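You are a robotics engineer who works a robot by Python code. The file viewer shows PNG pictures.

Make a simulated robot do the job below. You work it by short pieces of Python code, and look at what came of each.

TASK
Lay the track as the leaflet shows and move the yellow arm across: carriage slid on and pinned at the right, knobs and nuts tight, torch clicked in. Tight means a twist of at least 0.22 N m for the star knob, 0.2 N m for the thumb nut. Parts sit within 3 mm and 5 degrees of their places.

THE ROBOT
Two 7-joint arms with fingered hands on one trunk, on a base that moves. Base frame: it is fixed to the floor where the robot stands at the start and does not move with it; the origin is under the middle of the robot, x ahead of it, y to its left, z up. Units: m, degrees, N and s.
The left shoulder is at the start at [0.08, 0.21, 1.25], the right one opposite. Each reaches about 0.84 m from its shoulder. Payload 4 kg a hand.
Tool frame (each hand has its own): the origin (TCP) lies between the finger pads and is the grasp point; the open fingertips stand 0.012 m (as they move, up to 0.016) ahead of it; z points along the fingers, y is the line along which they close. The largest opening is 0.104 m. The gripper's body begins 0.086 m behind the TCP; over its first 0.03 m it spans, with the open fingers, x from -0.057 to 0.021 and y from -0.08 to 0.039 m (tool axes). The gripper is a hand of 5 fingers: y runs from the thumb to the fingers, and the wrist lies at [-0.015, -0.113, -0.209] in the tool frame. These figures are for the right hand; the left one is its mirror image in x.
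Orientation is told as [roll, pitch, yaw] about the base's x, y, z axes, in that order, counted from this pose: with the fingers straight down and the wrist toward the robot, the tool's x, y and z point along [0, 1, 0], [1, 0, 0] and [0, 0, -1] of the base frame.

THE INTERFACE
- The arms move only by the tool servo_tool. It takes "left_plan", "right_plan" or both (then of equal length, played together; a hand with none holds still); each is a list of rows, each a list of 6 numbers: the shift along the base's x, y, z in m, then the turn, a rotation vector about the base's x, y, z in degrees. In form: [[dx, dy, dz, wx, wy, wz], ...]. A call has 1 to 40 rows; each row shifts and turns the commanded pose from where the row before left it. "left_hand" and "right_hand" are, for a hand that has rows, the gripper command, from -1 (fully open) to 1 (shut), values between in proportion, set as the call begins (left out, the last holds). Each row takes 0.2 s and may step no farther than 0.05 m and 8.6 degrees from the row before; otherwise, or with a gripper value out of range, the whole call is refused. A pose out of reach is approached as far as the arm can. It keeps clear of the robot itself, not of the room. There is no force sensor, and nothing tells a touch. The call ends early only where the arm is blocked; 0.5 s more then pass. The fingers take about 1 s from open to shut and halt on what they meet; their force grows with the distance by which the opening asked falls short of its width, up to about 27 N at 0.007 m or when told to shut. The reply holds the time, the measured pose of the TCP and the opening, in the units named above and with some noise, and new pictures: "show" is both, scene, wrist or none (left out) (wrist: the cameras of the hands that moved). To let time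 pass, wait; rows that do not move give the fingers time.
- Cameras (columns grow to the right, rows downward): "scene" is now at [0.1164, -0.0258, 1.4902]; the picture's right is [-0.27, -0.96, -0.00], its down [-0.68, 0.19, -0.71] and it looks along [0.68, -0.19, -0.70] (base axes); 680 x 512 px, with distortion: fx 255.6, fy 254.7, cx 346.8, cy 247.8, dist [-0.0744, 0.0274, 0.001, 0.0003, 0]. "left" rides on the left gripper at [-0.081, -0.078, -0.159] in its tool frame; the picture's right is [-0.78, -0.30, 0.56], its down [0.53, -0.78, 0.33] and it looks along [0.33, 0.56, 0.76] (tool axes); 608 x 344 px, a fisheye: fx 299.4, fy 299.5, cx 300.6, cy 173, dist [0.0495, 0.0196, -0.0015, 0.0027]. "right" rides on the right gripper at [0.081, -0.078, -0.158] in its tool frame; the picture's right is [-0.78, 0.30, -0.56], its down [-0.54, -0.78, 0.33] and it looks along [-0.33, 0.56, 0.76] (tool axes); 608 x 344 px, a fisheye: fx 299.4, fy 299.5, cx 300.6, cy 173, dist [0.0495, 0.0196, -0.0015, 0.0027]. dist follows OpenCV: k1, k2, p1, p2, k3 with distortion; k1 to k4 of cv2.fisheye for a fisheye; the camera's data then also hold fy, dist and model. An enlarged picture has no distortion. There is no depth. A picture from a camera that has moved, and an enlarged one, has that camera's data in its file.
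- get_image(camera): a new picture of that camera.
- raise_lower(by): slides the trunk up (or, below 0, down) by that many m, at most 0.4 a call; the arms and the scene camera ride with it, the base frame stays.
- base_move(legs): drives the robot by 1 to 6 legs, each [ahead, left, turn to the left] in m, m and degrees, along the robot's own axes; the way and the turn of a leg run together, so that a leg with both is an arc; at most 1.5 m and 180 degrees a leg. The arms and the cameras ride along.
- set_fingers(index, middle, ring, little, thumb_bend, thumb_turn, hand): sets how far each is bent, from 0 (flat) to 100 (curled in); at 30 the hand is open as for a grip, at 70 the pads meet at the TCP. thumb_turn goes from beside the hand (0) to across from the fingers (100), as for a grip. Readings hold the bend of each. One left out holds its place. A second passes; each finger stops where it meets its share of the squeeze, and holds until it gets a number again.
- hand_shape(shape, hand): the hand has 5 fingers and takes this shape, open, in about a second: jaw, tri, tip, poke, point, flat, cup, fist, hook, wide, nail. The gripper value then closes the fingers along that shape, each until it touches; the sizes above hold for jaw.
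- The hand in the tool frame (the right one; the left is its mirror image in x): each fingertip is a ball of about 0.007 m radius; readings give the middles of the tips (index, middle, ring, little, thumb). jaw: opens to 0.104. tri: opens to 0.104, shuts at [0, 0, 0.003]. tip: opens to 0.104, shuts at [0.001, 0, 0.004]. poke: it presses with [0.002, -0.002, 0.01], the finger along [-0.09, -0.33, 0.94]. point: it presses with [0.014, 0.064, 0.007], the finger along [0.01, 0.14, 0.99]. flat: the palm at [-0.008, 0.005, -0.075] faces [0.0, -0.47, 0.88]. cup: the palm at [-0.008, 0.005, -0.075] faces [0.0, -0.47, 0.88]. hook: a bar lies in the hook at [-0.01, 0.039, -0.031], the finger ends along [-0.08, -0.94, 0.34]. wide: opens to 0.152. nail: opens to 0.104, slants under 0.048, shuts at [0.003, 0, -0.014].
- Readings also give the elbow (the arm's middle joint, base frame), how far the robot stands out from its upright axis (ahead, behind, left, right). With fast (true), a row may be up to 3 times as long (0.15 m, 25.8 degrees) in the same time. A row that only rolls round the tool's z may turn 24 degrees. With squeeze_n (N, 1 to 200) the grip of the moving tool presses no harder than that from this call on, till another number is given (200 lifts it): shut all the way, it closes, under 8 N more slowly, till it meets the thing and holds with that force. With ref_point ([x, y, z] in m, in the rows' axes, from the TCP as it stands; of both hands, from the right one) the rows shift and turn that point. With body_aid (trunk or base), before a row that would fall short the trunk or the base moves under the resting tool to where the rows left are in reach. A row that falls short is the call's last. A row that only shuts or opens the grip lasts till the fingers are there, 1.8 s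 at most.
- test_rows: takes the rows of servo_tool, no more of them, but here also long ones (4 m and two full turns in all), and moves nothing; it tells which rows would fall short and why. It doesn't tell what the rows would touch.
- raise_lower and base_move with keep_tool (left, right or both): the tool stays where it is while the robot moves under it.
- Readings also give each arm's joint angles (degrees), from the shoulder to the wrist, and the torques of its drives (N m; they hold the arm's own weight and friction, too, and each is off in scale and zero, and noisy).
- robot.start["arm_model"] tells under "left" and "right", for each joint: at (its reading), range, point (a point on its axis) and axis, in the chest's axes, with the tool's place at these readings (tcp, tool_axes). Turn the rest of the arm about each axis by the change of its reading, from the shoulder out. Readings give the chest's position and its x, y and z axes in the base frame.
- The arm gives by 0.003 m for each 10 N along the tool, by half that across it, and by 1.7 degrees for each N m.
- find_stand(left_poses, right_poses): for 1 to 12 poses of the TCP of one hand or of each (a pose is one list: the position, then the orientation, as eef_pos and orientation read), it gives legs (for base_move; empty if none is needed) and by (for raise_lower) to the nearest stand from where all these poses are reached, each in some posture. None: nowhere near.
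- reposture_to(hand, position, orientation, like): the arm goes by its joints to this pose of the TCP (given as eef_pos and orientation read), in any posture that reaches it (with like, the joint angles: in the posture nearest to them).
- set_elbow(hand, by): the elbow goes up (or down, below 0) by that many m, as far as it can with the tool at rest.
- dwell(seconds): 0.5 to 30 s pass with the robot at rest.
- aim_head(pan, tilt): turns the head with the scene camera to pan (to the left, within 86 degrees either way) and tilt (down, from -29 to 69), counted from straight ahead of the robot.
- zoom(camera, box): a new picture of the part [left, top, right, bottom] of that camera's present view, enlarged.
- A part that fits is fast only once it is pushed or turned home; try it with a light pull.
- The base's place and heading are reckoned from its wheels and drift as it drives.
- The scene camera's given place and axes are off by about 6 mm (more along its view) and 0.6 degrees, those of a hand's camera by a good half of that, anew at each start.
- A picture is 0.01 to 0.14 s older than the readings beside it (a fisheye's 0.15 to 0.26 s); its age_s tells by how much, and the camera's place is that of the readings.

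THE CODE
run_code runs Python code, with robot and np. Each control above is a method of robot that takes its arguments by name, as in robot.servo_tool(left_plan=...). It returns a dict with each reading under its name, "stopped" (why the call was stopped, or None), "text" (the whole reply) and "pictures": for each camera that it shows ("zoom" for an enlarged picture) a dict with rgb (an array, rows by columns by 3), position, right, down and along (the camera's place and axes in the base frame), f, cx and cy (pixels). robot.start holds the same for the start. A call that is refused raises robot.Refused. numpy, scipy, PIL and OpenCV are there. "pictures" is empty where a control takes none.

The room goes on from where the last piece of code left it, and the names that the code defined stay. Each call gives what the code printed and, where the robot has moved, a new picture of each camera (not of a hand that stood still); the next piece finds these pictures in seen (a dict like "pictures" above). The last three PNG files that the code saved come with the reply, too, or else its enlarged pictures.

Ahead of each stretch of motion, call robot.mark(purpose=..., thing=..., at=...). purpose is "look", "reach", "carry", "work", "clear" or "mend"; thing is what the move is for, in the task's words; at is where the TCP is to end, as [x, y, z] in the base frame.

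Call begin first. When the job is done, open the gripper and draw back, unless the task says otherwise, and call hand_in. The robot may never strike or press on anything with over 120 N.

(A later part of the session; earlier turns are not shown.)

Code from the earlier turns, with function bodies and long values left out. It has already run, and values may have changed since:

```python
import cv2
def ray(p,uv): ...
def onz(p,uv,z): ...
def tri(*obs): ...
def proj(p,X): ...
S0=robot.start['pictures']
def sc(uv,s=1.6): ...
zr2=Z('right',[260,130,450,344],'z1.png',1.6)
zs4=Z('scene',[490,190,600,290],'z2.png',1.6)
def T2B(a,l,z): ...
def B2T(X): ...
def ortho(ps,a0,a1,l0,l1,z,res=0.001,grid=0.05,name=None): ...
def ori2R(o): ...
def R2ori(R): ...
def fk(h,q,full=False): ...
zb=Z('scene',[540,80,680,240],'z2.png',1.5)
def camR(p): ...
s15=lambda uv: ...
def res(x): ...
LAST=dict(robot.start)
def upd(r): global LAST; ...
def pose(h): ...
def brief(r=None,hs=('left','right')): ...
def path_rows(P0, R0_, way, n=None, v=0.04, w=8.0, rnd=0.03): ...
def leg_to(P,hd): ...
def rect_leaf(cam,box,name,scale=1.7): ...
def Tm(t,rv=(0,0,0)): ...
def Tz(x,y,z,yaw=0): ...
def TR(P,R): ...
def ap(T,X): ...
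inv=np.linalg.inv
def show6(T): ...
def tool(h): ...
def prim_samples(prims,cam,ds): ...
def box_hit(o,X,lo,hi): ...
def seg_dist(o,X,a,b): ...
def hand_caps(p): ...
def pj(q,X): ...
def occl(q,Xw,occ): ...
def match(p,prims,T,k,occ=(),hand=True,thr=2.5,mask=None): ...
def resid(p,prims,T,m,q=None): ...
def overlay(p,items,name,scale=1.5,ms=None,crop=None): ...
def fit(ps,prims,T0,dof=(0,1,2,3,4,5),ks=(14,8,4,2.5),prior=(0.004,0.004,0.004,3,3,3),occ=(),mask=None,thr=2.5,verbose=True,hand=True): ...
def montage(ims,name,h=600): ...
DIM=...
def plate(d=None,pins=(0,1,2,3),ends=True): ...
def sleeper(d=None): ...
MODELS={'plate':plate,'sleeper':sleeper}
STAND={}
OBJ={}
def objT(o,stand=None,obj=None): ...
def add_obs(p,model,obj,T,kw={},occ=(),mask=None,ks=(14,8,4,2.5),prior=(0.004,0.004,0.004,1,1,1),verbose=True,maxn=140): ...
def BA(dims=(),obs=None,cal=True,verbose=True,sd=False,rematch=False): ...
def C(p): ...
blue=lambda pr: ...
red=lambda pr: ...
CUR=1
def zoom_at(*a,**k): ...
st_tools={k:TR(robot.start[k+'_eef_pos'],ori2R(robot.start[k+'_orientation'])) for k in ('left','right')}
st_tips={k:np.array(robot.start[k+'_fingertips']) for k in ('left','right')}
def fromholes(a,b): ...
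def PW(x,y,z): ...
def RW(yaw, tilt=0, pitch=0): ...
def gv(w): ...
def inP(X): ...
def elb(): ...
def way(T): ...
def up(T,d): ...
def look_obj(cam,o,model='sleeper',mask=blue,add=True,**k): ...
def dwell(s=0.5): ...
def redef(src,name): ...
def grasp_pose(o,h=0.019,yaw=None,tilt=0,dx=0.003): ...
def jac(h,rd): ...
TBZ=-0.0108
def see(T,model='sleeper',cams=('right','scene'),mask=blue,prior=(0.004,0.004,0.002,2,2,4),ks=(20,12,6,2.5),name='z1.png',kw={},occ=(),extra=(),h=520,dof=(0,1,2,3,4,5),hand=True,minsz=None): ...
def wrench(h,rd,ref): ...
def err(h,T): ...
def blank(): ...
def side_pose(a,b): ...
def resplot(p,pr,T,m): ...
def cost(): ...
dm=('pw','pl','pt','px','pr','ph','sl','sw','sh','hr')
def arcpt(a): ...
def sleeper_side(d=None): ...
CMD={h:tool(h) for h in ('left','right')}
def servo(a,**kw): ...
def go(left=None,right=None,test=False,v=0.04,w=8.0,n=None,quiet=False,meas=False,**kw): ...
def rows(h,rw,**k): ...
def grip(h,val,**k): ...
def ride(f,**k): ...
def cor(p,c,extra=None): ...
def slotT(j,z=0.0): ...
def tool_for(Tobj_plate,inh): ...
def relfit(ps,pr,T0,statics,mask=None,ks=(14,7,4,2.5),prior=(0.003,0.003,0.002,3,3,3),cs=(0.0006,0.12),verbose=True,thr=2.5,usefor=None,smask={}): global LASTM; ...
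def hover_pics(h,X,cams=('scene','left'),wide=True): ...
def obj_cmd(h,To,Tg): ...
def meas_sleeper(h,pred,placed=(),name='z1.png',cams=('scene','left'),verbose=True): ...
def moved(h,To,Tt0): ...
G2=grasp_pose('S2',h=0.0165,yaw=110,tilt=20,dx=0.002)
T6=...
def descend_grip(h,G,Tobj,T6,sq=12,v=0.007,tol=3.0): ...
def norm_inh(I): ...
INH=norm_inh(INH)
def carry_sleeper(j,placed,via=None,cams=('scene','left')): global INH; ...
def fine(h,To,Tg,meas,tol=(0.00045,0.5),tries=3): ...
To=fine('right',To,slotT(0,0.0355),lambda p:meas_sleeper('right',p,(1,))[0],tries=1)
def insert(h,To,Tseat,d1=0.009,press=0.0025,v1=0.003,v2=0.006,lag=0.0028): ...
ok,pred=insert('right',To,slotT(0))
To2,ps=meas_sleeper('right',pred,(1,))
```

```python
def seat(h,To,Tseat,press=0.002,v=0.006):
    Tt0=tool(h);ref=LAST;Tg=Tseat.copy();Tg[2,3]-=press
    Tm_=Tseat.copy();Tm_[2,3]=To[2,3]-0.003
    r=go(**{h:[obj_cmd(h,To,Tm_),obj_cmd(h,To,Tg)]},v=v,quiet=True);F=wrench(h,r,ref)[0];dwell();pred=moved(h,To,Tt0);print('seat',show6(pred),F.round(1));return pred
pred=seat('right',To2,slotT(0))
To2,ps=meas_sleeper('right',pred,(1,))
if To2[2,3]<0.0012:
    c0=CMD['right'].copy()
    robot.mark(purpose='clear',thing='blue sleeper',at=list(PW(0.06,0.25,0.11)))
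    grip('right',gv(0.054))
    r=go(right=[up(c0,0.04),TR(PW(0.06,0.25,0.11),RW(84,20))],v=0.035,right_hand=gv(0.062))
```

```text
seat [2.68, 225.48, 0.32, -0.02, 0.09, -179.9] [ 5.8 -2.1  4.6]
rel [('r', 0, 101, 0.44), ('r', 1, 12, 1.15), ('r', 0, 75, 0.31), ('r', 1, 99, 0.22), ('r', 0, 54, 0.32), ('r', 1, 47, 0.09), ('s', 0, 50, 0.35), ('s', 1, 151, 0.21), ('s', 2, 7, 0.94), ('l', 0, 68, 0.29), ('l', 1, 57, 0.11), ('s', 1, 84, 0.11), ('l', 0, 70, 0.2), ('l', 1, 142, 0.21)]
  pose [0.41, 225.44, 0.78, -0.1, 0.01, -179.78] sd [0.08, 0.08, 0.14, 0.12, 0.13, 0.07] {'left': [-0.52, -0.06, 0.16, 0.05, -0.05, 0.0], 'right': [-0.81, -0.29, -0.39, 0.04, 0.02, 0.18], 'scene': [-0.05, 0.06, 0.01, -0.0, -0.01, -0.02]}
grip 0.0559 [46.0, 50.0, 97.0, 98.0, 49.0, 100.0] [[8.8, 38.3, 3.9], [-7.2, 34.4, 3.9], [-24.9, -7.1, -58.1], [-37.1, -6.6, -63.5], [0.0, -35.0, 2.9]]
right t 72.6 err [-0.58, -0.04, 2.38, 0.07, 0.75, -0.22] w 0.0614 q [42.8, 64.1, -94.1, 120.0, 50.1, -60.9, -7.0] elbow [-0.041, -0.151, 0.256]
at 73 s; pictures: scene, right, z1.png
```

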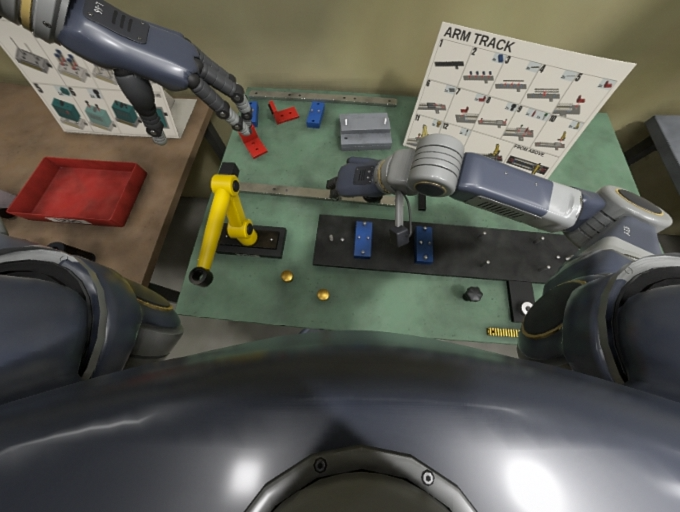

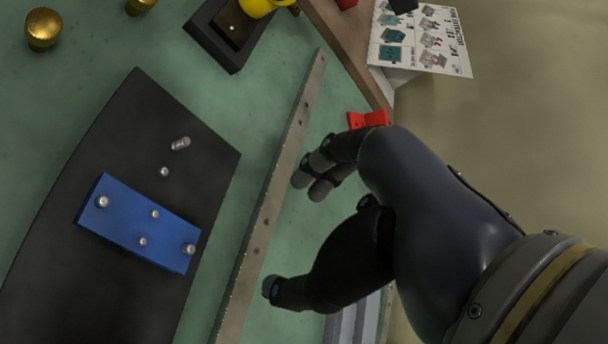

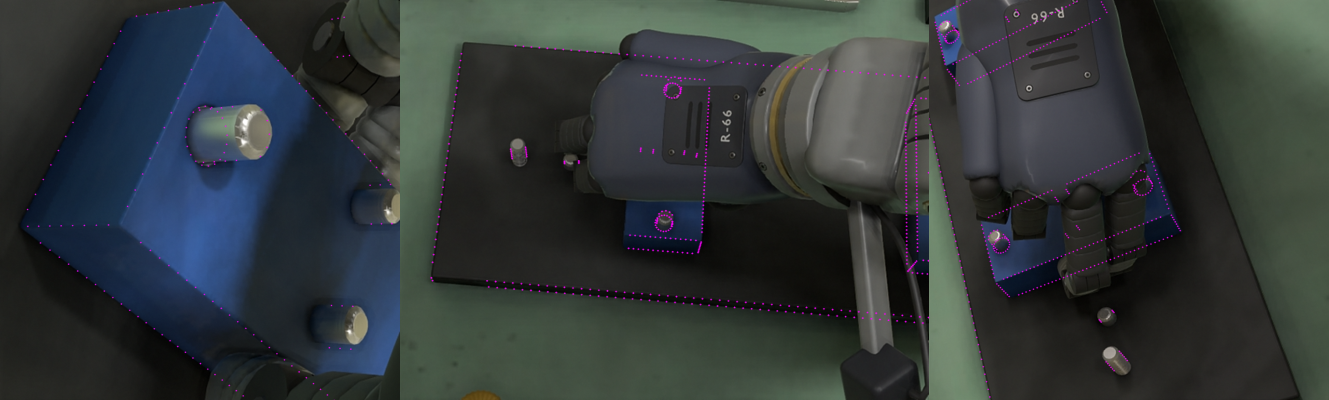

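```python
dwell()
def sleeper(d=None):
    d=d or DIM;m=[('box',(-d['sl'],-d['sw'],0),(d['sl'],d['sw'],d['sh']),(40,14,8))]
    for s in(-1,1): m+=[('circ',(s*d['px'],0,d['sh']),d['hr'],20),('cyl',(0,s*d['ky'],d['sh']+0.001),d['kh']-0.002,d['kr'],4),('near',(0,s*d['ky'],d['sh']),d['kr'],16)]
    return m
MODELS['sleeper2']=sleeper
OBJ['P0']=slotT(0,0.0003);OBJ['P1']=slotT(1,0.0003);DIM.update(kr=0.0035,ky=0.0115)
pp=[]
for cam,o in (('right','P0'),('scene','P0'),('scene','P1'),('left','P0')):
    T=STAND[1]@OBJ[o];p=zoom_at(cam,ap(T,[[-.05,0,0],[.05,0,0.02]]));add_obs(p,'sleeper2',o,T,mask=None,occ=[(STAND[1],plate())],ks=(8,4,2.5));pp.append(p)
    add_obs(p,'plate','plate',STAND[1],occ=[(STAND[1]@OBJ[k],sleeper()) for k in ('P0','P1')],ks=(6,3),prior=(.002,.002,.002,.2,.2,.2))
p=zoom_at('right',PW(0,0.29,0),minsz=1.8);add_obs(p,'plate','plate',STAND[1],occ=[(STAND[1]@OBJ[k],sleeper()) for k in ('P0','P1')],ks=(6,3))
_=BA(dims=dm+('ky','kr'));print(show6(OBJ['P0']),show6(OBJ['P1']),show6(STAND[1]))
print(inP([*LAST['robot x, y, heading'][:2],0]))
overlay(pp[0],[(sleeper(),STAND[1]@OBJ['P0']),(plate(),STAND[1])],'z1.png',1.2);
```

```text
fit [('right', 181, 0.24)] sd [0.04, 0.08, 0.1, 0.18, 0.07, 0.03] moved [-0.0, 0.03, 1.85, 0.27, -0.45, 0.16]
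fit [('right', 36, 0.29)] sd [0.21, 0.12, 0.76, 0.17, 0.11, 0.05] moved [-0.56, -0.12, 1.13, 0.12, 0.3, -0.02]
fit [('scene', 146, 0.24)] sd [0.37, 0.16, 0.81, 0.42, 0.22, 0.08] moved [0.33, -0.25, 2.07, -0.16, -0.12, 0.07]
fit [('scene', 224, 0.17)] sd [0.22, 0.06, 0.63, 0.09, 0.1, 0.04] moved [-0.15, -0.1, 0.35, 0.01, 0.05, -0.0]
fit [('scene', 239, 0.2)] sd [0.24, 0.15, 0.51, 0.15, 0.17, 0.07] moved [0.87, -0.1, 1.6, -0.16, 0.05, -0.09]
fit [('scene', 211, 0.17)] sd [0.16, 0.16, 0.44, 0.09, 0.11, 0.04] moved [-0.13, 0.25, 0.46, 0.02, 0.21, -0.01]
fit [('left', 224, 0.1)] sd [0.13, 0.23, 0.37, 0.12, 0.22, 0.13] moved [0.6, -1.36, 0.35, 0.2, -0.01, 0.17]
fit [('left', 88, 0.2)] sd [0.2, 0.48, 0.59, 0.1, 0.11, 0.03] moved [-0.87, 0.85, -0.52, 0.0, -0.06, -0.0]
fit [('right', 96, 0.1)] sd [0.21, 0.11, 0.61, 0.08, 0.08, 0.04] moved [-0.48, -0.17, 1.89, -0.21, 0.08, -0.06]
BA median px 0.22 worst (0.69, 18)
  scene [-3.79 -2.79 -3.16 -0.68  0.09 -0.49] sd [0.48 0.43 0.67 0.03 0.04 0.04]
  left [-0.34  1.26  4.85 -0.23  0.04 -0.15] sd [0.53 0.45 0.6  0.04 0.04 0.04]
  right [ 1.89 -2.19 -4.86  0.27 -0.12  0.03] sd [0.45 0.18 0.51 0.03 0.03 0.04]
  dims {'pw': (69.53, np.float64(0.03)), 'pl': (344.77, np.float64(0.07)), 'pt': (11.22, np.float64(0.12)), 'px': (37.97, np.float64(0.02)), 'pr': (3.89, np.float64(0.02)), 'ph': (32.6, np.float64(0.12)), 'sl': (45.86, np.float64(0.03)), 'sw': (19.84, np.float64(0.01)), 'sh': (21.48, np.float64(0.04)), 'hr': (4.46, np.float64(0.02)), 'ky': (11.0, np.float64(0.04)), 'kr': (2.88, np.float64(0.03))}
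  noise max [0.39 0.22 0.31 0.08 0.06 0.08]
[0.29, 225.17, 0.8, 0.0, -0.03, -179.87] [-0.76, 74.95, 1.51, -0.01, 0.0, 179.88] [699.47, -522.08, 862.42, -0.02, 0.09, -19.02]
[-0.3324  0.2358 -0.8629]
at 73 s; pictures: scene, z1.png
```

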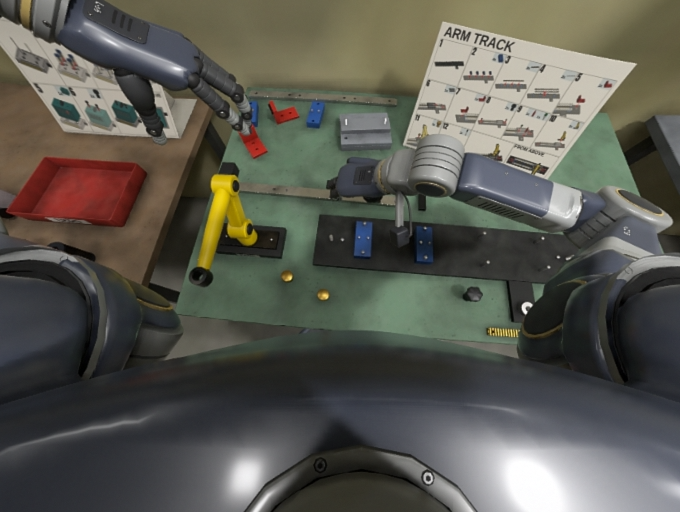

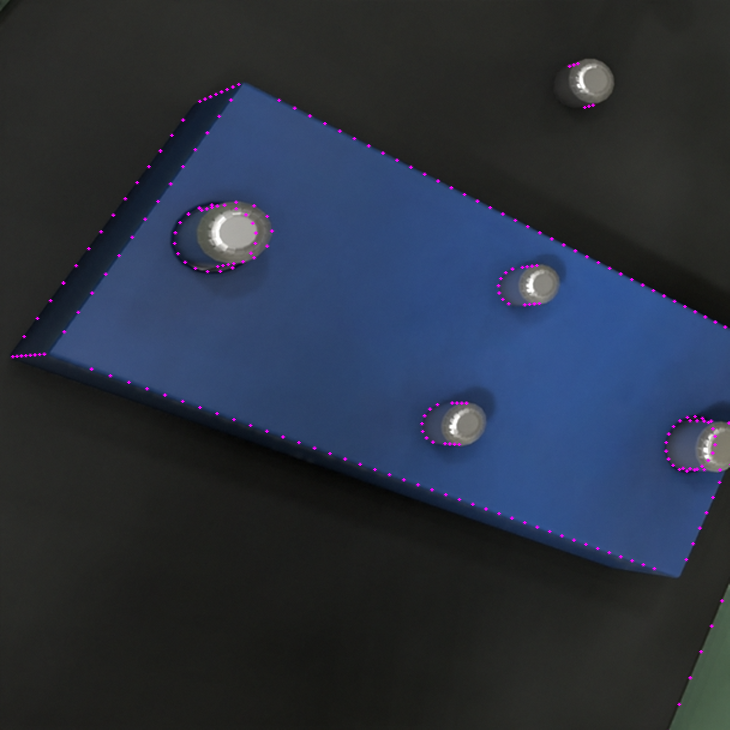

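```python
def yawP(): return np.degrees(np.arctan2(STAND[CUR][1,0],STAND[CUR][0,0]))
def drive(x,y,th,purpose,thing):
    global CUR
    P=PW(x,y,0);lg=leg_to(P,yawP()+th);bx,by,bh=LAST['robot x, y, heading']
    at=ap(Tz(P[0],P[1],0,yawP()+th)@inv(Tz(bx,by,0,bh)),LAST['right_eef_pos'])
    robot.mark(purpose=purpose,thing=thing,at=[float(a) for a in at])
    ride(robot.base_move,legs=[lg]);CUR+=1;STAND[CUR]=STAND[CUR-1].copy()
def statics(): return [(plate(),np.eye(4))]+[(m,T) for m,T in PLACED.values()]
def localize(targets=((0,0.25),(0,0.05),(0,-0.2)),cams=('scene',),name='z1.png',extra=(),ks=(24,14,8,4,2.5)):
    ps=[zoom_at(c,PW(x,y,0),minsz=1.3) for c in cams for x,y in targets]+list(extra)
    occ=[(STAND[CUR]@T,m) for m,T in PLACED.values()]
    T=fit(ps,plate(),STAND[CUR],dof=(0,1,5),ks=ks,prior=(0.01,0.01,0.01,1,1,1),occ=occ)
    T=fit(ps,plate(),T,ks=(4,2.5),prior=(0.002,0.002,0.0003,.02,.02,.3),occ=[(T@t,m) for m,t in PLACED.values()])
    STAND[CUR]=T
    if name: montage([overlay(p,[(m,T@t) for m,t in statics()],None) for p in ps[:3]],name,330)
    b=LAST['robot x, y, heading'];print('base in plate frame',inP([b[0],b[1],0])[:2],b[2]-yawP())
    return ps
PLACED={'s0':(sleeper(),slotT(0,0.0007)),'s1':(sleeper(),slotT(1,0.0007))}
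drive(-0.225,0.25,10,'reach','blue sleeper')
ps=localize(targets=((0,0.28),(0,0.08)),cams=('scene',),extra=[zoom_at('left',PW(0,0.2,0),minsz=1.5)]);elb()
```

```text
stopped None base [0.565, -0.2121, -9.1] chest z 1.2487
fit [('scene', 167, 0.29), ('scene', 268, 0.32), ('left', 343, 0.68)] sd [0.03, 0.04, 0.01] moved [-0.17, 0.37, 0.0, 0.0, 0.0, -0.07]
fit [('scene', 167, 0.14), ('scene', 268, 0.21), ('left', 337, 0.46)] sd [0.03, 0.04, 0.09, 0.02, 0.02, 0.01] moved [0.15, -0.13, -0.69, -0.01, -0.0, 0.03]
base in plate frame [-0.227   0.2492] 9.97217139081013
elbows (plate frame) [-0.112  0.758  0.344] [ 0.103 -0.107  0.256]
at 76 s; pictures: scene, right, left, z1.png
```

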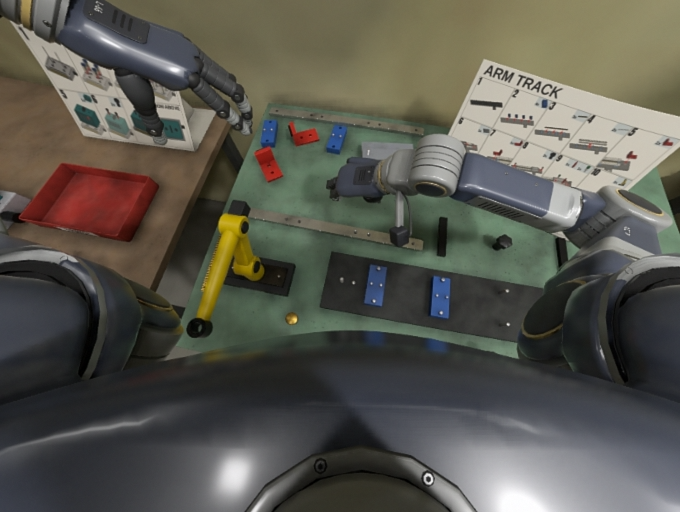

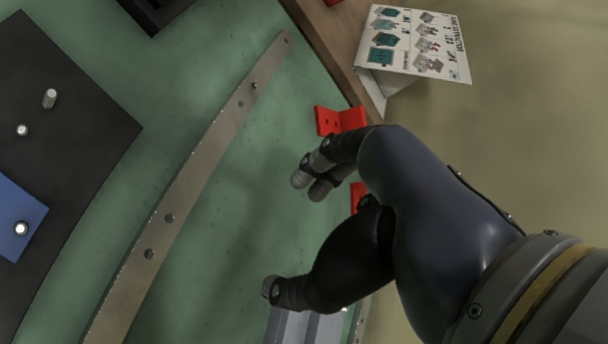

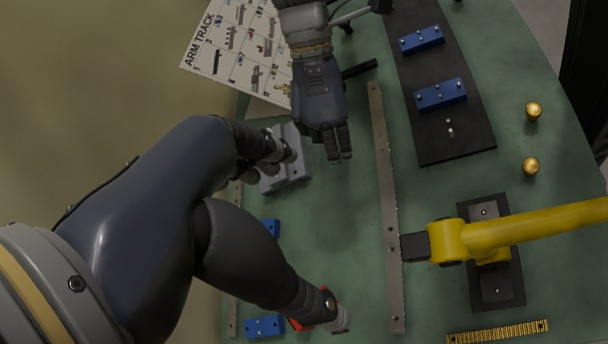

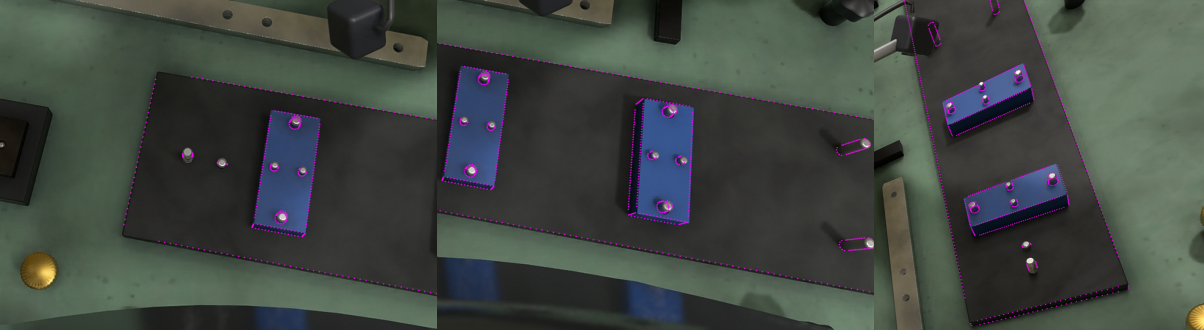

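```python
K={}
K['stops_s']=zoom_at('scene',PW(0.36,0.54,0));K['rack_l']=zoom_at('left',PW(-0.02,0.63,0));K['stop2_r']=zoom_at('right',PW(0.27,0.56,0.01))
K['rail_l']=zoom_at('left',[PW(0.13,0.15,0),PW(0.13,0.62,0)]);K['rail_r']=zoom_at('right',PW(0.13,0.3,0),minsz=1.4);K['rail_s']=zoom_at('scene',[PW(0.13,0.12,0),PW(0.13,0.55,0)])
K['car_l']=zoom_at('left',PW(0.35,0.28,0));K['arm_l']=zoom_at('left',[PW(-0.03,0.5,0),PW(-0.16,0.5,0.2),PW(0.06,0.5,0.2)]);K['arm_s']=zoom_at('scene',[PW(-0.03,0.42,0),PW(-0.16,0.5,0.2),PW(0.06,0.5,0.2)])
_=look_obj('scene','S3');_=look_obj('scene','S4');_=look_obj('left','S4')
for p in ps: add_obs(p,'plate','plate',STAND[CUR],occ=[(STAND[CUR]@T,m) for m,T in PLACED.values()],ks=(4,2.5),verbose=False)
_=BA(verbose=False);print(show6(OBJ['S3']),show6(OBJ['S4']))
G3=grasp_pose('S3',h=0.0165,yaw=90,tilt=20,dx=0.002)
robot.mark(purpose='reach',thing='blue sleeper',at=list(G3[:3,3]))
wy=[TR(up(G3,0.085)[:3,3]-STAND[CUR][:3,:3]@[0.04,0.01,0],G3[:3,:3]),up(G3,0.045),up(G3,0.021)]
t=go(right=wy,test=True)
if 'every row' in t['text']:
    r=go(right=wy,v=0.035,right_hand=gv(0.058),squeeze_n=12);dwell()
    T6,ps=see(STAND[CUR]@OBJ['S3'],prior=(0.003,0.003,0.001,.5,.5,2),h=400,dof=(0,1,5))
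```

```text
fit [('scene', 225, 0.07)] sd [0.65, 0.19, 0.68, 0.16, 0.11, 0.06] moved [-0.27, 0.05, 0.95, -0.01, -0.1, -0.02]
fit [('scene', 230, 0.07)] sd [0.72, 0.28, 0.69, 0.16, 0.1, 0.07] moved [0.36, 0.64, 0.42, 0.05, -0.14, -0.08]
fit [('left', 0, None)] sd [3.0, 3.0, 2.0, 0.5, 0.5, 1.0] moved [0.0, 0.0, 0.0, 0.0, 0.0, 0.0]
[426.73, 401.6, -10.86, -0.0, -0.04, -3.91] [414.27, 611.5, -10.79, -0.01, -0.02, 10.48]
9 rows: every row is in reach
right 
right t 78.5 err [-0.27, 1.19, 2.4, -0.16, 0.58, 0.15] w 0.0576 q [3.7, 67.6, -75.9, 40.5, 80.8, -43.0, -55.0] elbow [0.16, 0.066, 0.267]
fit [('right', 165, 0.59), ('scene', 160, 0.3)] sd [0.02, 0.02, 0.04] moved [-0.65, -0.88, 0.0, 0.0, 0.0, -0.01]
at 79 s; pictures: scene, right, z1.png
```

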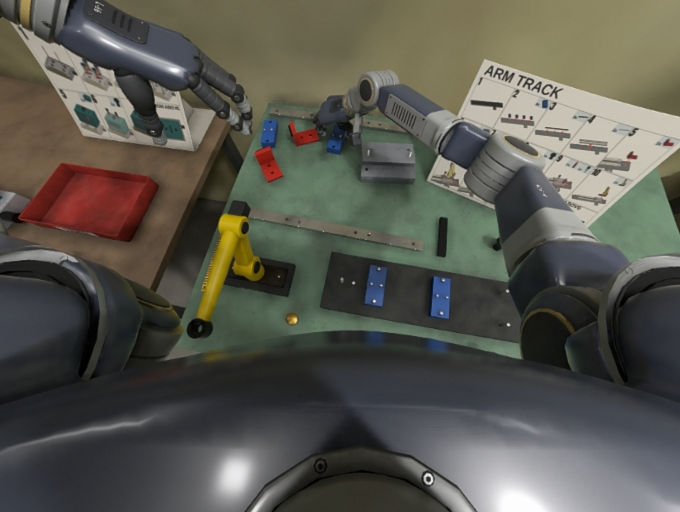

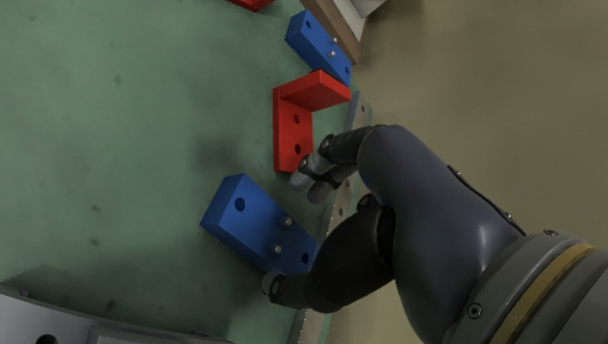

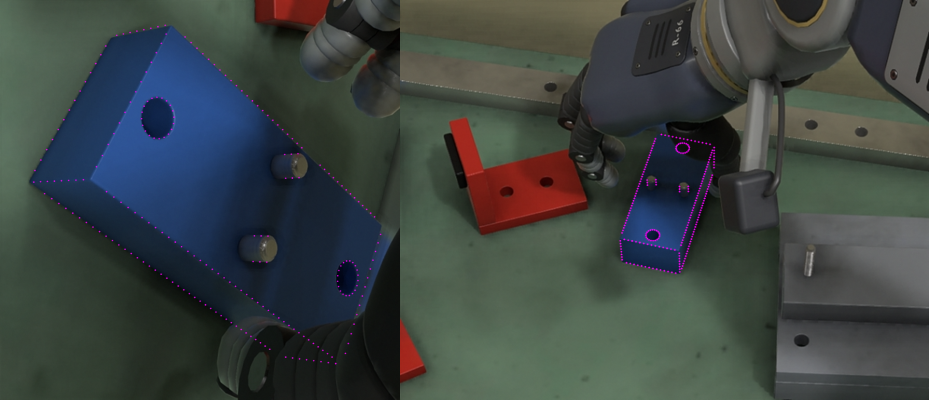

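```python
K['stop1_r']=zoom_at('right',PW(0.42,0.5,0.01));K['stop1_s']=zoom_at('scene',PW(0.42,0.5,0.01));K['car_s']=zoom_at('scene',PW(0.35,0.24,0.02))
for p in ps: add_obs(p,'sleeper','S3',STAND[CUR]@OBJ['S3'],mask=blue,verbose=False)
def descend_grip(h,G,Tobj,T6,sq=12,v=0.007,tol=3.0):
    Gc=T6@inv(Tobj)@G if T6 is not None else G
    e0=tool(h)[:3,3]-CMD[h][:3,3];Gd=Gc.copy();Gd[:3,3]-=e0*0.7
    ref=LAST;r=go(**{h:Gd},v=v,quiet=True);e=err(h,Gc);print('down err',e.tolist(),wrench(h,r,ref)[0].round(1))
    if abs(e[:3]).max()>tol: return False
    grip(h,1,squeeze_n=sq);dwell();return True
ok=descend_grip('right',G3,STAND[CUR]@OBJ['S3'],T6)
if ok:
    T7,ps=see(T6,prior=(0.003,0.003,0.001,2,2,4),h=300,cams=('right',));INH=norm_inh(inv(tool('right'))@T7);print('in hand',show6(INH),show6(inv(T6)@T7))
    c0=CMD['right'].copy();Tt=tool_for(slotT(3,0.04),INH)
    via=[up(c0,0.03),TR(PW(0.37,0.39,0.09),c0[:3,:3]),TR(PW(0.14,0.22,0.11),RW(88,20)),TR(PW(0.03,-0.05,0.10),RW(90,20))]
    go(right=via+[Tt],test=True)
```

```text
down err [-0.4, 0.79, 1.6, -0.04, 0.77, -0.25] [ 1.3  0.5 -0.6]
grip 0.0358 [57.0, 57.0, 98.0, 100.0, 55.0, 100.0] [[8.0, 24.4, 3.7], [-9.2, 23.0, 3.3], [-25.8, -7.1, -59.6], [-35.7, -7.8, -66.6], [-0.1, -26.3, 2.3]]
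fit [('right', 122, 0.21)] sd [0.07, 0.06, 0.1, 0.07, 0.09, 0.06] moved [-0.29, -1.32, -1.73, 0.07, 0.31, -0.54]
in hand [3.51, -0.72, 17.89, 179.94, 19.5, 0.31] [-0.29, -1.32, -1.73, 0.07, 0.31, -0.54]
23 rows: every row is in reach
right
at 83 s; pictures: scene, right, z1.png
```

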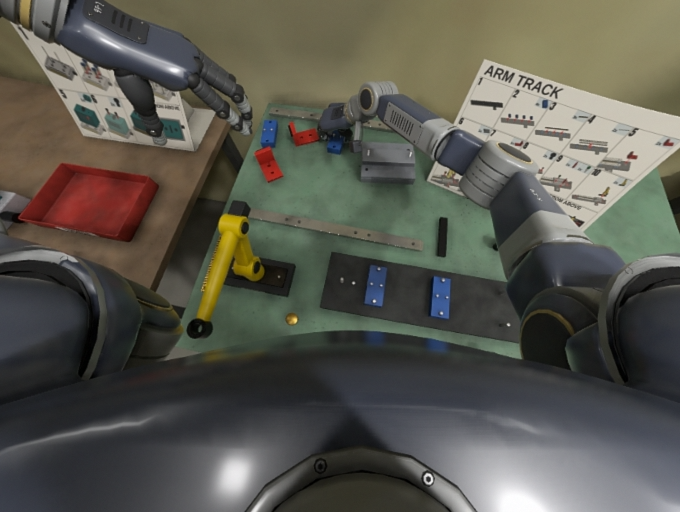

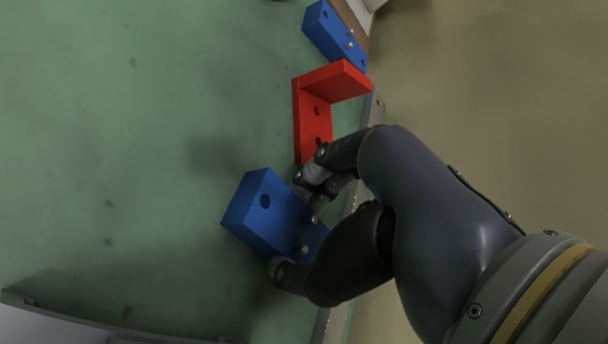

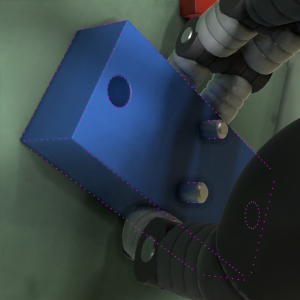

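```python
zs4.update(tools=st_tools,tips=st_tips,stand=0,t=0);zr2.update(tools=st_tools,tips=st_tips,stand=0,t=0)
def P0_(X,s=0): return ap(inv(STAND[s]),X)
def onP(p,uv,z): return P0_(onz(C(p),uv,ap(STAND[p['stand']],[0,0,z])[2]),p['stand'])
def height(p,uv,xy):
    q=C(p);o=P0_(q['position'],p['stand']);d=ray(q,uv)[0]@STAND[p['stand']][:3,:3]
    s=(np.array(xy)-o[:2])@d[:2]/(d[:2]@d[:2]);return o+s*d
c1=onP(zs4,sc((362,690)),TBZ);print('holder corner',c1,height(zs4,sc((405,641)),c1[:2]))
zt=height(zs4,sc((405,641)),c1[:2])[2]
print([onP(zs4,sc(u),zt) for u in [(362,568),(683,651),(645,598)]])
pb=onP(zs4,sc((585,610)),zt);print('pointer',pb,height(zs4,sc((726,455)),pb[:2]))
gb=onP(zs4,sc((436,600)),zt);print('pin',gb,height(zs4,sc((474,545)),gb[:2]))
tb=onP(zs4,sc((718,664)),TBZ+0.003);print('torch',tb,height(zs4,sc((785,603)),tb[:2]))
print('post',onP(zs4,sc((678,636)),TBZ+0.003))
print('bush',onP(zb,s15((390,499)),0.012))
print('knobs',onP(zb,s15((138,435)),TBZ),onP(zb,s15((234,143)),TBZ));kb=onP(zb,s15((138,435)),TBZ);print(height(zb,s15((183,393)),kb[:2]))
```

```text
holder corner [-0.1687 -0.2812 -0.011 ] [-0.1692 -0.2817  0.0211]
[array([-0.1295, -0.2823,  0.0209]), array([-0.1678, -0.3913,  0.0208]), array([-0.1396, -0.3916,  0.0208])]
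pointer [-0.1478 -0.3633  0.0209] [-0.1478 -0.3634  0.1099]
pin [-0.1458 -0.3048  0.0209] [-0.1444 -0.3035  0.0526]
torch [-0.1484 -0.4339 -0.0081] [-0.1494 -0.4346  0.0318]
post [-0.1336 -0.4257 -0.0081]
bush [-0.1373 -0.1717  0.0119]
knobs [-0.1161 -0.0358 -0.0109] [ 0.1671 -0.0764 -0.0107]
[-0.1167 -0.0368  0.0294]
at 83 s; pictures: none, as the robot has not moved
```

```python
def meas_sleeper(h,pred,placed=(),name='z1.png',cams=('scene','left'),verbose=True):
    Tw=STAND[CUR]@pred
    ps=hover_pics(h,ap(Tw,[[0.046,0,0],[0,0,0.02]]),cams=cams)
    ps.append(zoom_at('scene',PW(0,min(pred[1,3]+0.25,0.3),0)))
    if 'left' in cams: ps.append(zoom_at('left',PW(0,0.2,0),minsz=1.2))
    st=statics()
    To=relfit(ps,sleeper(),pred,st,mask=blue,verbose=verbose,smask={i:blue for i in range(1,len(st))})
    its=[(sleeper(),STAND[CUR]@To)]+[(a,STAND[CUR]@b) for a,b in st]
    if name: montage([overlay(p,its,None) for p in ps[:2]+ps[3:3+len(cams)]],name,380)
    return To,ps
To=carry_sleeper(3,(),via=via)
```

```text
24 rows: every row is in reach
right 
right t 92.1 err [0.33, 0.89, 3.05, 0.06, 0.77, -0.26] w 0.0324 q [-43.9, -58.8, 98.9, 84.8, 97.5, -108.1, -133.6] elbow [-0.278, -0.136, 0.228]
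rel [('r', 0, 124, 0.43), ('r', 1, 14, 0.92), ('r', 0, 97, 0.33), ('r', 1, 199, 0.32), ('r', 3, 61, 0.19), ('r', 0, 65, 0.17), ('r', 1, 100, 0.42), ('s', 1, 41, 0.24), ('l', 1, 175, 0.29), ('l', 2, 93, 0.47), ('l', 3, 217, 0.35), ('s', 1, 202, 0.44), ('s', 3, 231, 0.32), ('l', 1, 243, 0.18), ('l', 2, 215, 0.41), ('l', 3, 218, 0.16)]
  pose [0.85, -224.89, 43.64, -0.3, -1.15, -179.33] sd [0.12, 0.11, 0.22, 0.12, 0.15, 0.09] {'left': [-0.12, -0.54, 0.37, 0.03, -0.05, -0.0], 'right': [-0.16, 0.58, -0.69, 0.1, 0.08, -0.14], 'scene': [-0.06, -0.4, -0.07, 0.05, -0.05, 0.01]}
at 93 s; pictures: scene, right, z1.png
```

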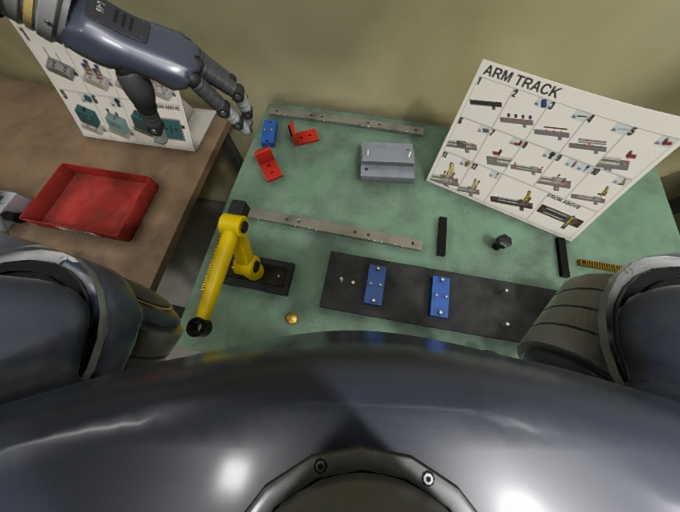

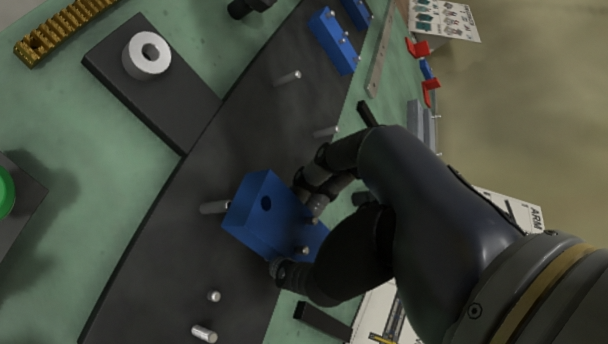

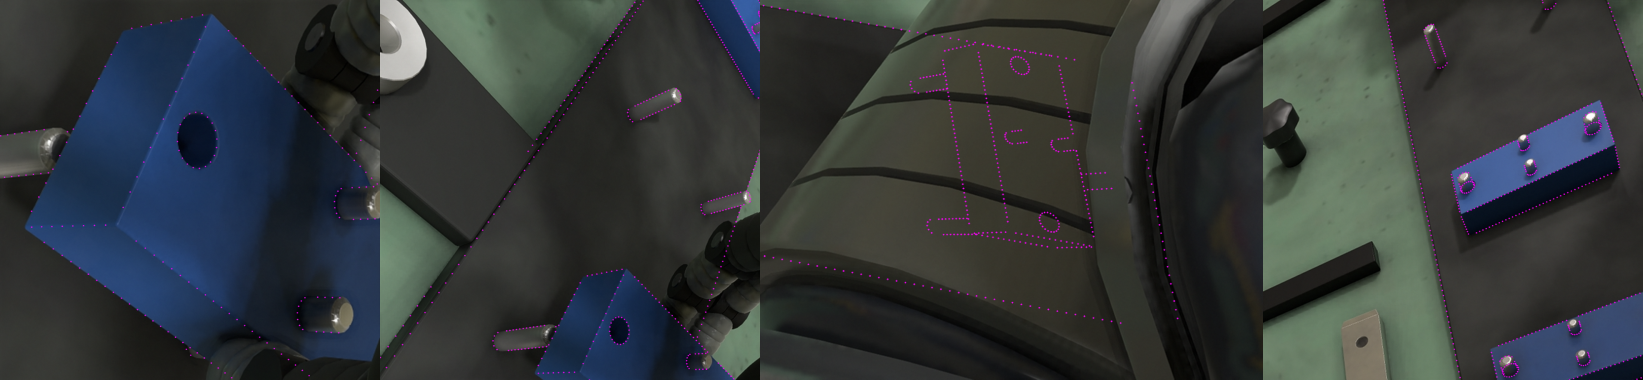

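```python
pk=zoom_at('right',PW(-0.116,-0.036,0.0));K['rack_r']=zoom_at('right',PW(-0.195,-0.15,0),minsz=1.5);K['bush_r']=zoom_at('right',PW(-0.137,-0.172,0.01))
im=pk['rgb'].copy();u=pj(C(pk),PW(-0.116,-0.036,TBZ)[None])[0];cv2.circle(im,(int(u[0]),int(u[1])),5,(255,0,255),-1)
montage([im,K['rack_r']['rgb'],K['bush_r']['rgb']],'z2.png',450)
To=fine('right',To,slotT(3,0.0358),lambda p:meas_sleeper('right',p,cams=())[0],tries=2)
```

```text
rel [('r', 0, 124, 0.41), ('r', 1, 15, 0.39), ('r', 0, 95, 0.32), ('r', 1, 178, 0.29), ('r', 3, 34, 0.1), ('r', 0, 65, 0.21), ('r', 1, 89, 0.49), ('s', 1, 199, 0.66), ('s', 3, 233, 0.3)]
  pose [0.29, -224.8, 35.35, 0.05, -0.2, -179.77] sd [0.13, 0.1, 0.23, 0.13, 0.14, 0.09] {'right': [-0.05, 0.38, 1.43, -0.03, 0.04, -0.18], 'scene': [-0.09, -0.53, 0.26, 0.07, -0.02, 0.06]}
  off [-0.29, -0.2, -0.45, 0.05, -0.2, 0.23]
at 94 s; pictures: scene, right, z2.png, z1.png
```

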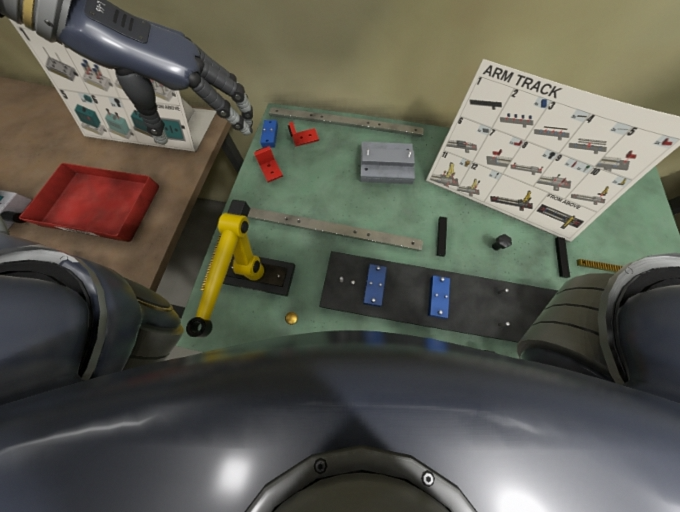

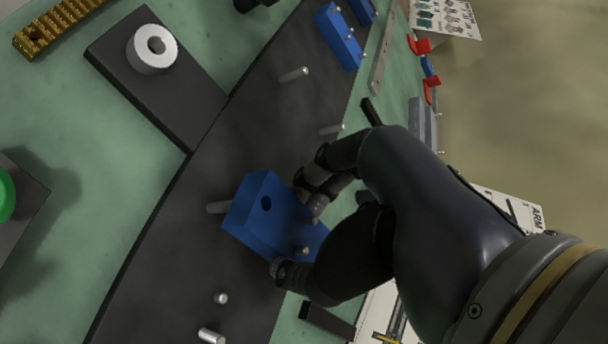

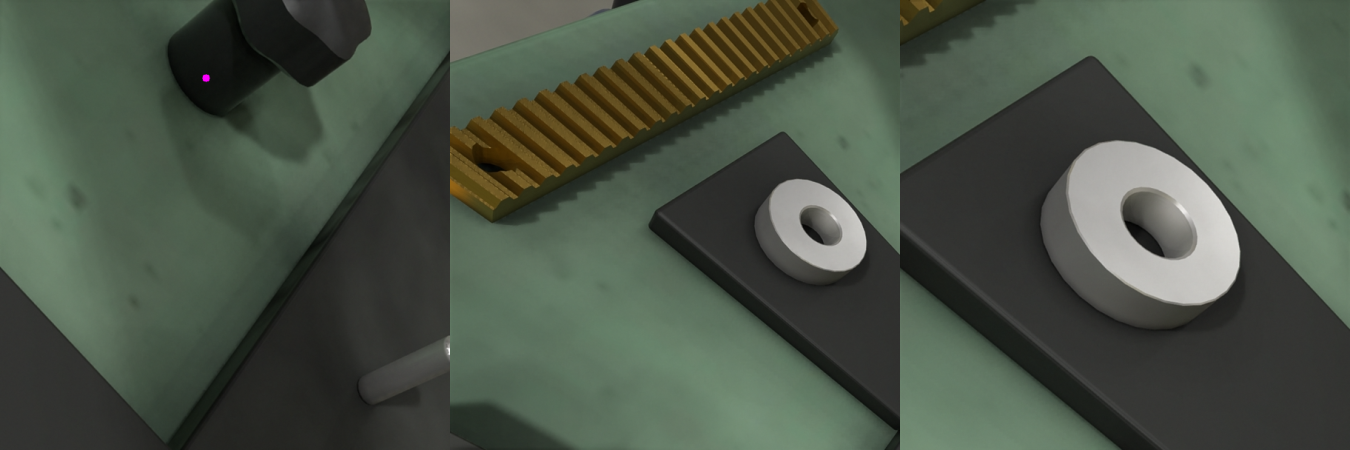

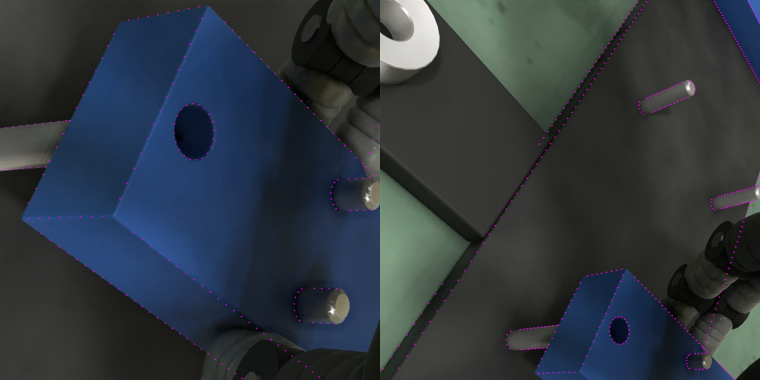

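```python
def insert(h,To,Tseat,d1=0.009,press=0.002,v1=0.003,v2=0.006,lag=0.0028):
    Tt0=tool(h);ref=LAST
    Tg=Tseat.copy();Tg[2,3]=To[2,3]-0.002;Ta=obj_cmd(h,To,Tg);Tb=up(Ta,-(d1-0.002))
    r=go(**{h:[Ta,Tb]},v=v1,quiet=True)
    for i in range(2):
        pred=moved(h,To,Tt0);F=wrench(h,LAST,ref)[0]
        short=pred[2,3]-(To[2,3]-d1);print('entry: short by %.1f mm'%(short*1000),show6(pred),F.round(1))
        if short<=lag: break
        if i==0: dwell()
    if short>lag: return False,pred
    r=go(**{h:up(Tb,-(To[2,3]-d1-Tseat[2,3])-press)},v=v2,quiet=True);dwell();pred=moved(h,To,Tt0);print('seat',show6(pred),wrench(h,LAST,ref)[0].round(1))
    return True,pred
ok,pred=insert('right',To,slotT(3,0.0007))
To2,ps=meas_sleeper('right',pred,cams=())
```

```text
entry: short by -1.2 mm [1.4, -225.15, 25.19, 0.05, 0.3, 179.73] [-0.1 -0.7  1.8]
seat [0.66, -224.94, -1.89, 0.15, 0.5, 179.73] [ 0.8 -4.6  6.8]
rel [('r', 0, 122, 0.35), ('r', 1, 13, 0.55), ('r', 0, 87, 0.33), ('r', 1, 123, 0.19), ('r', 0, 63, 0.2), ('r', 1, 61, 0.42), ('s', 1, 199, 0.5), ('s', 3, 232, 0.3)]
  pose [-0.23, -224.65, 0.67, -0.19, 0.29, -179.88] sd [0.12, 0.12, 0.2, 0.13, 0.14, 0.09] {'right': [1.14, -0.26, -0.32, 0.05, 0.15, -0.08], 'scene': [-0.15, -0.44, -0.03, 0.05, -0.04, 0.01]}
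at 97 s; pictures: scene, right, z1.png
```

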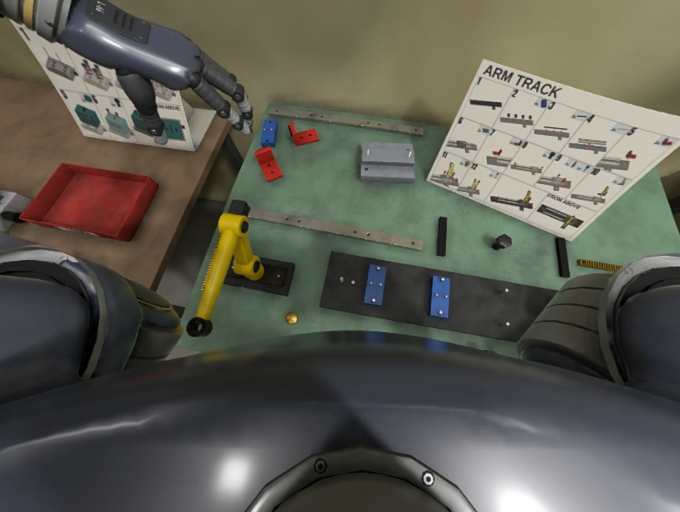

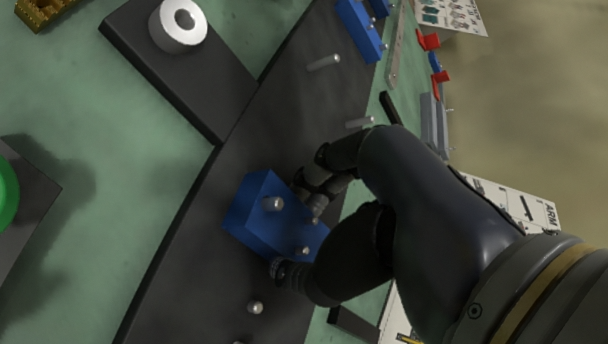

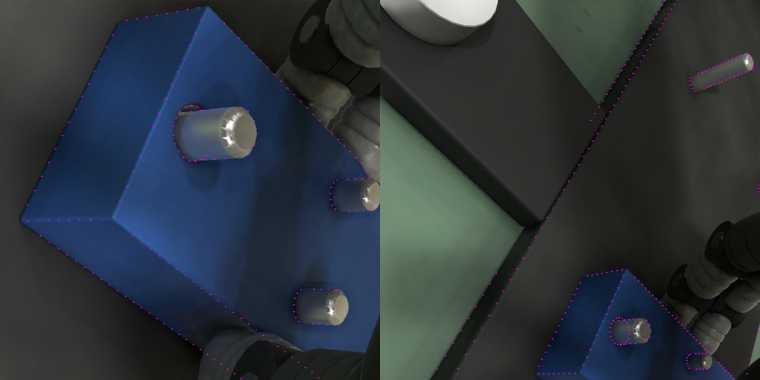

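```python
PLACED['s3']=(sleeper(),slotT(3,0.0007))
robot.mark(purpose='clear',thing='blue sleeper',at=list(up(CMD['right'],0.1)[:3,3]))
grip('right',gv(0.052))
ride(robot.raise_lower,by=0.10)
print(err('right',CMD['right']));elb()
wy=[TR(PW(0.03,-0.05,0.14),RW(90,20)),TR(PW(0.17,0.20,0.17),RW(78,25))]
t=go(right=wy,test=True)
K['holder_r']=zoom_at('right',PW(-0.148,-0.33,0.03),minsz=1.8);K['rack_r2']=zoom_at('right',PW(-0.195,-0.15,0),minsz=1.5)
montage([K['holder_r']['rgb'],K['rack_r2']['rgb']],'z1.png',500)
```

```text
grip 0.0524 [50.0, 50.0, 95.0, 97.0, 49.0, 100.0] [[10.1, 33.0, 3.5], [-8.6, 33.0, 4.4], [-25.4, -6.5, -56.0], [-36.1, -7.6, -63.1], [0.0, -34.6, 2.2]]
stopped None base [0.565, -0.2121, -9.1] chest z 1.3485
[-0.13  1.78  1.93  0.12  0.62 -0.26]
elbows (plate frame) [-0.109  0.758  0.443] [-0.277 -0.124  0.308]
13 rows: every row is in reach
right
at 101 s; pictures: scene, right, left, z1.png
```

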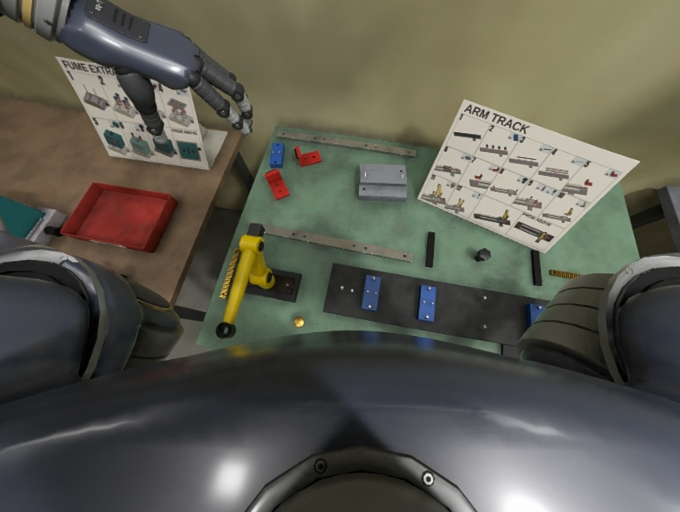

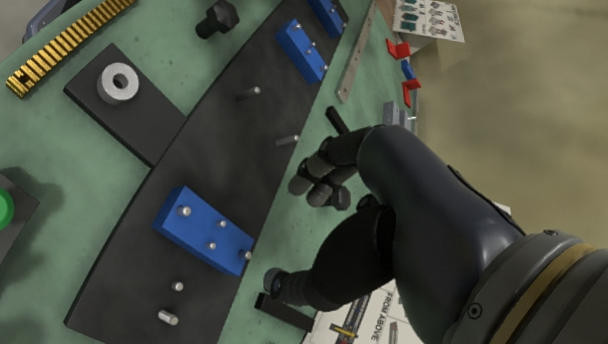

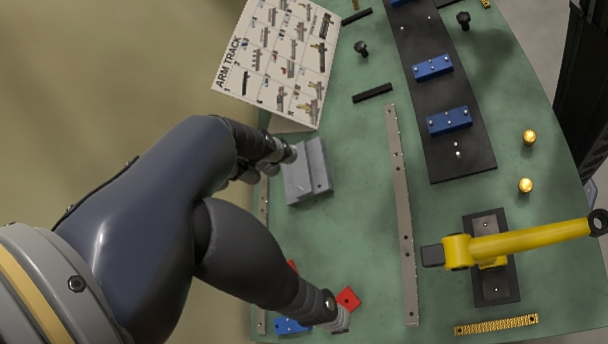

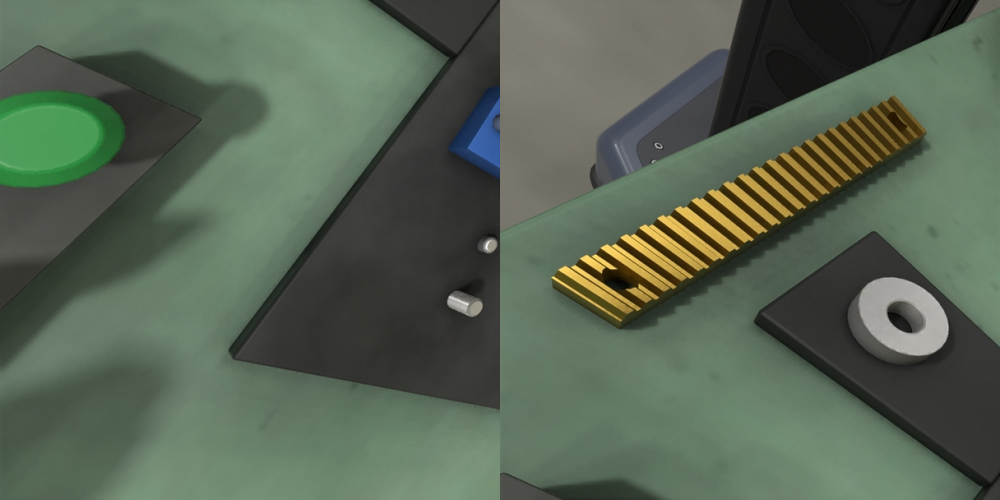

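```python
rs=dict(S0['scene'],cam='scene',t=0,stand=0);rr=dict(S0['right'],cam='right',t=0,stand=0,tools=st_tools)
for a,b in (((406.5,119),(438,13)),((393,186),(350,61)),((509,133),(512,141))): print(P0_(tri((C(rs),a),(C(rr),b))[0]),tri((C(rs),a),(C(rr),b))[1])
ns=dict(seen['scene'],cam='scene',t=LAST['t'],stand=CUR);nl=dict(seen['left'],cam='left',t=LAST['t'],stand=CUR,tools={k:tool(k) for k in CMD})
print(inP(tri((C(ns),(465,100)),(C(nl),(211,87)))[0]),onP(ns,(549,251),TBZ),onP(ns,(418,199),TBZ))
K['arm_l2']=zoom_at('left',[PW(-0.03,0.5,0),PW(-0.16,0.5,0.2),PW(0.06,0.5,0.2)]);K['arm_s2']=zoom_at('scene',[PW(-0.03,0.42,0),PW(-0.16,0.5,0.2),PW(0.06,0.5,0.2)])
K['rack_l2']=zoom_at('left',PW(-0.02,0.63,0));K['car_l2']=zoom_at('left',PW(0.35,0.24,0));K['car_s2']=zoom_at('scene',PW(0.35,0.24,0.02))
montage([K['arm_l2']['rgb'],K['arm_s2']['rgb']],'z1.png',608)
```

```text
[0.4851 0.0787 0.2488] [0.0006, 0.0006]
[0.2944 0.1248 0.0195] [0.0011, 0.0011]
[ 0.3467 -0.3151  0.2564] [0.0028, 0.0028]
[0.4742 0.0773 0.253 ] [ 0.2283 -0.3    -0.0107] [ 0.3333  0.1183 -0.0106]
at 101 s; pictures: z1.png
```

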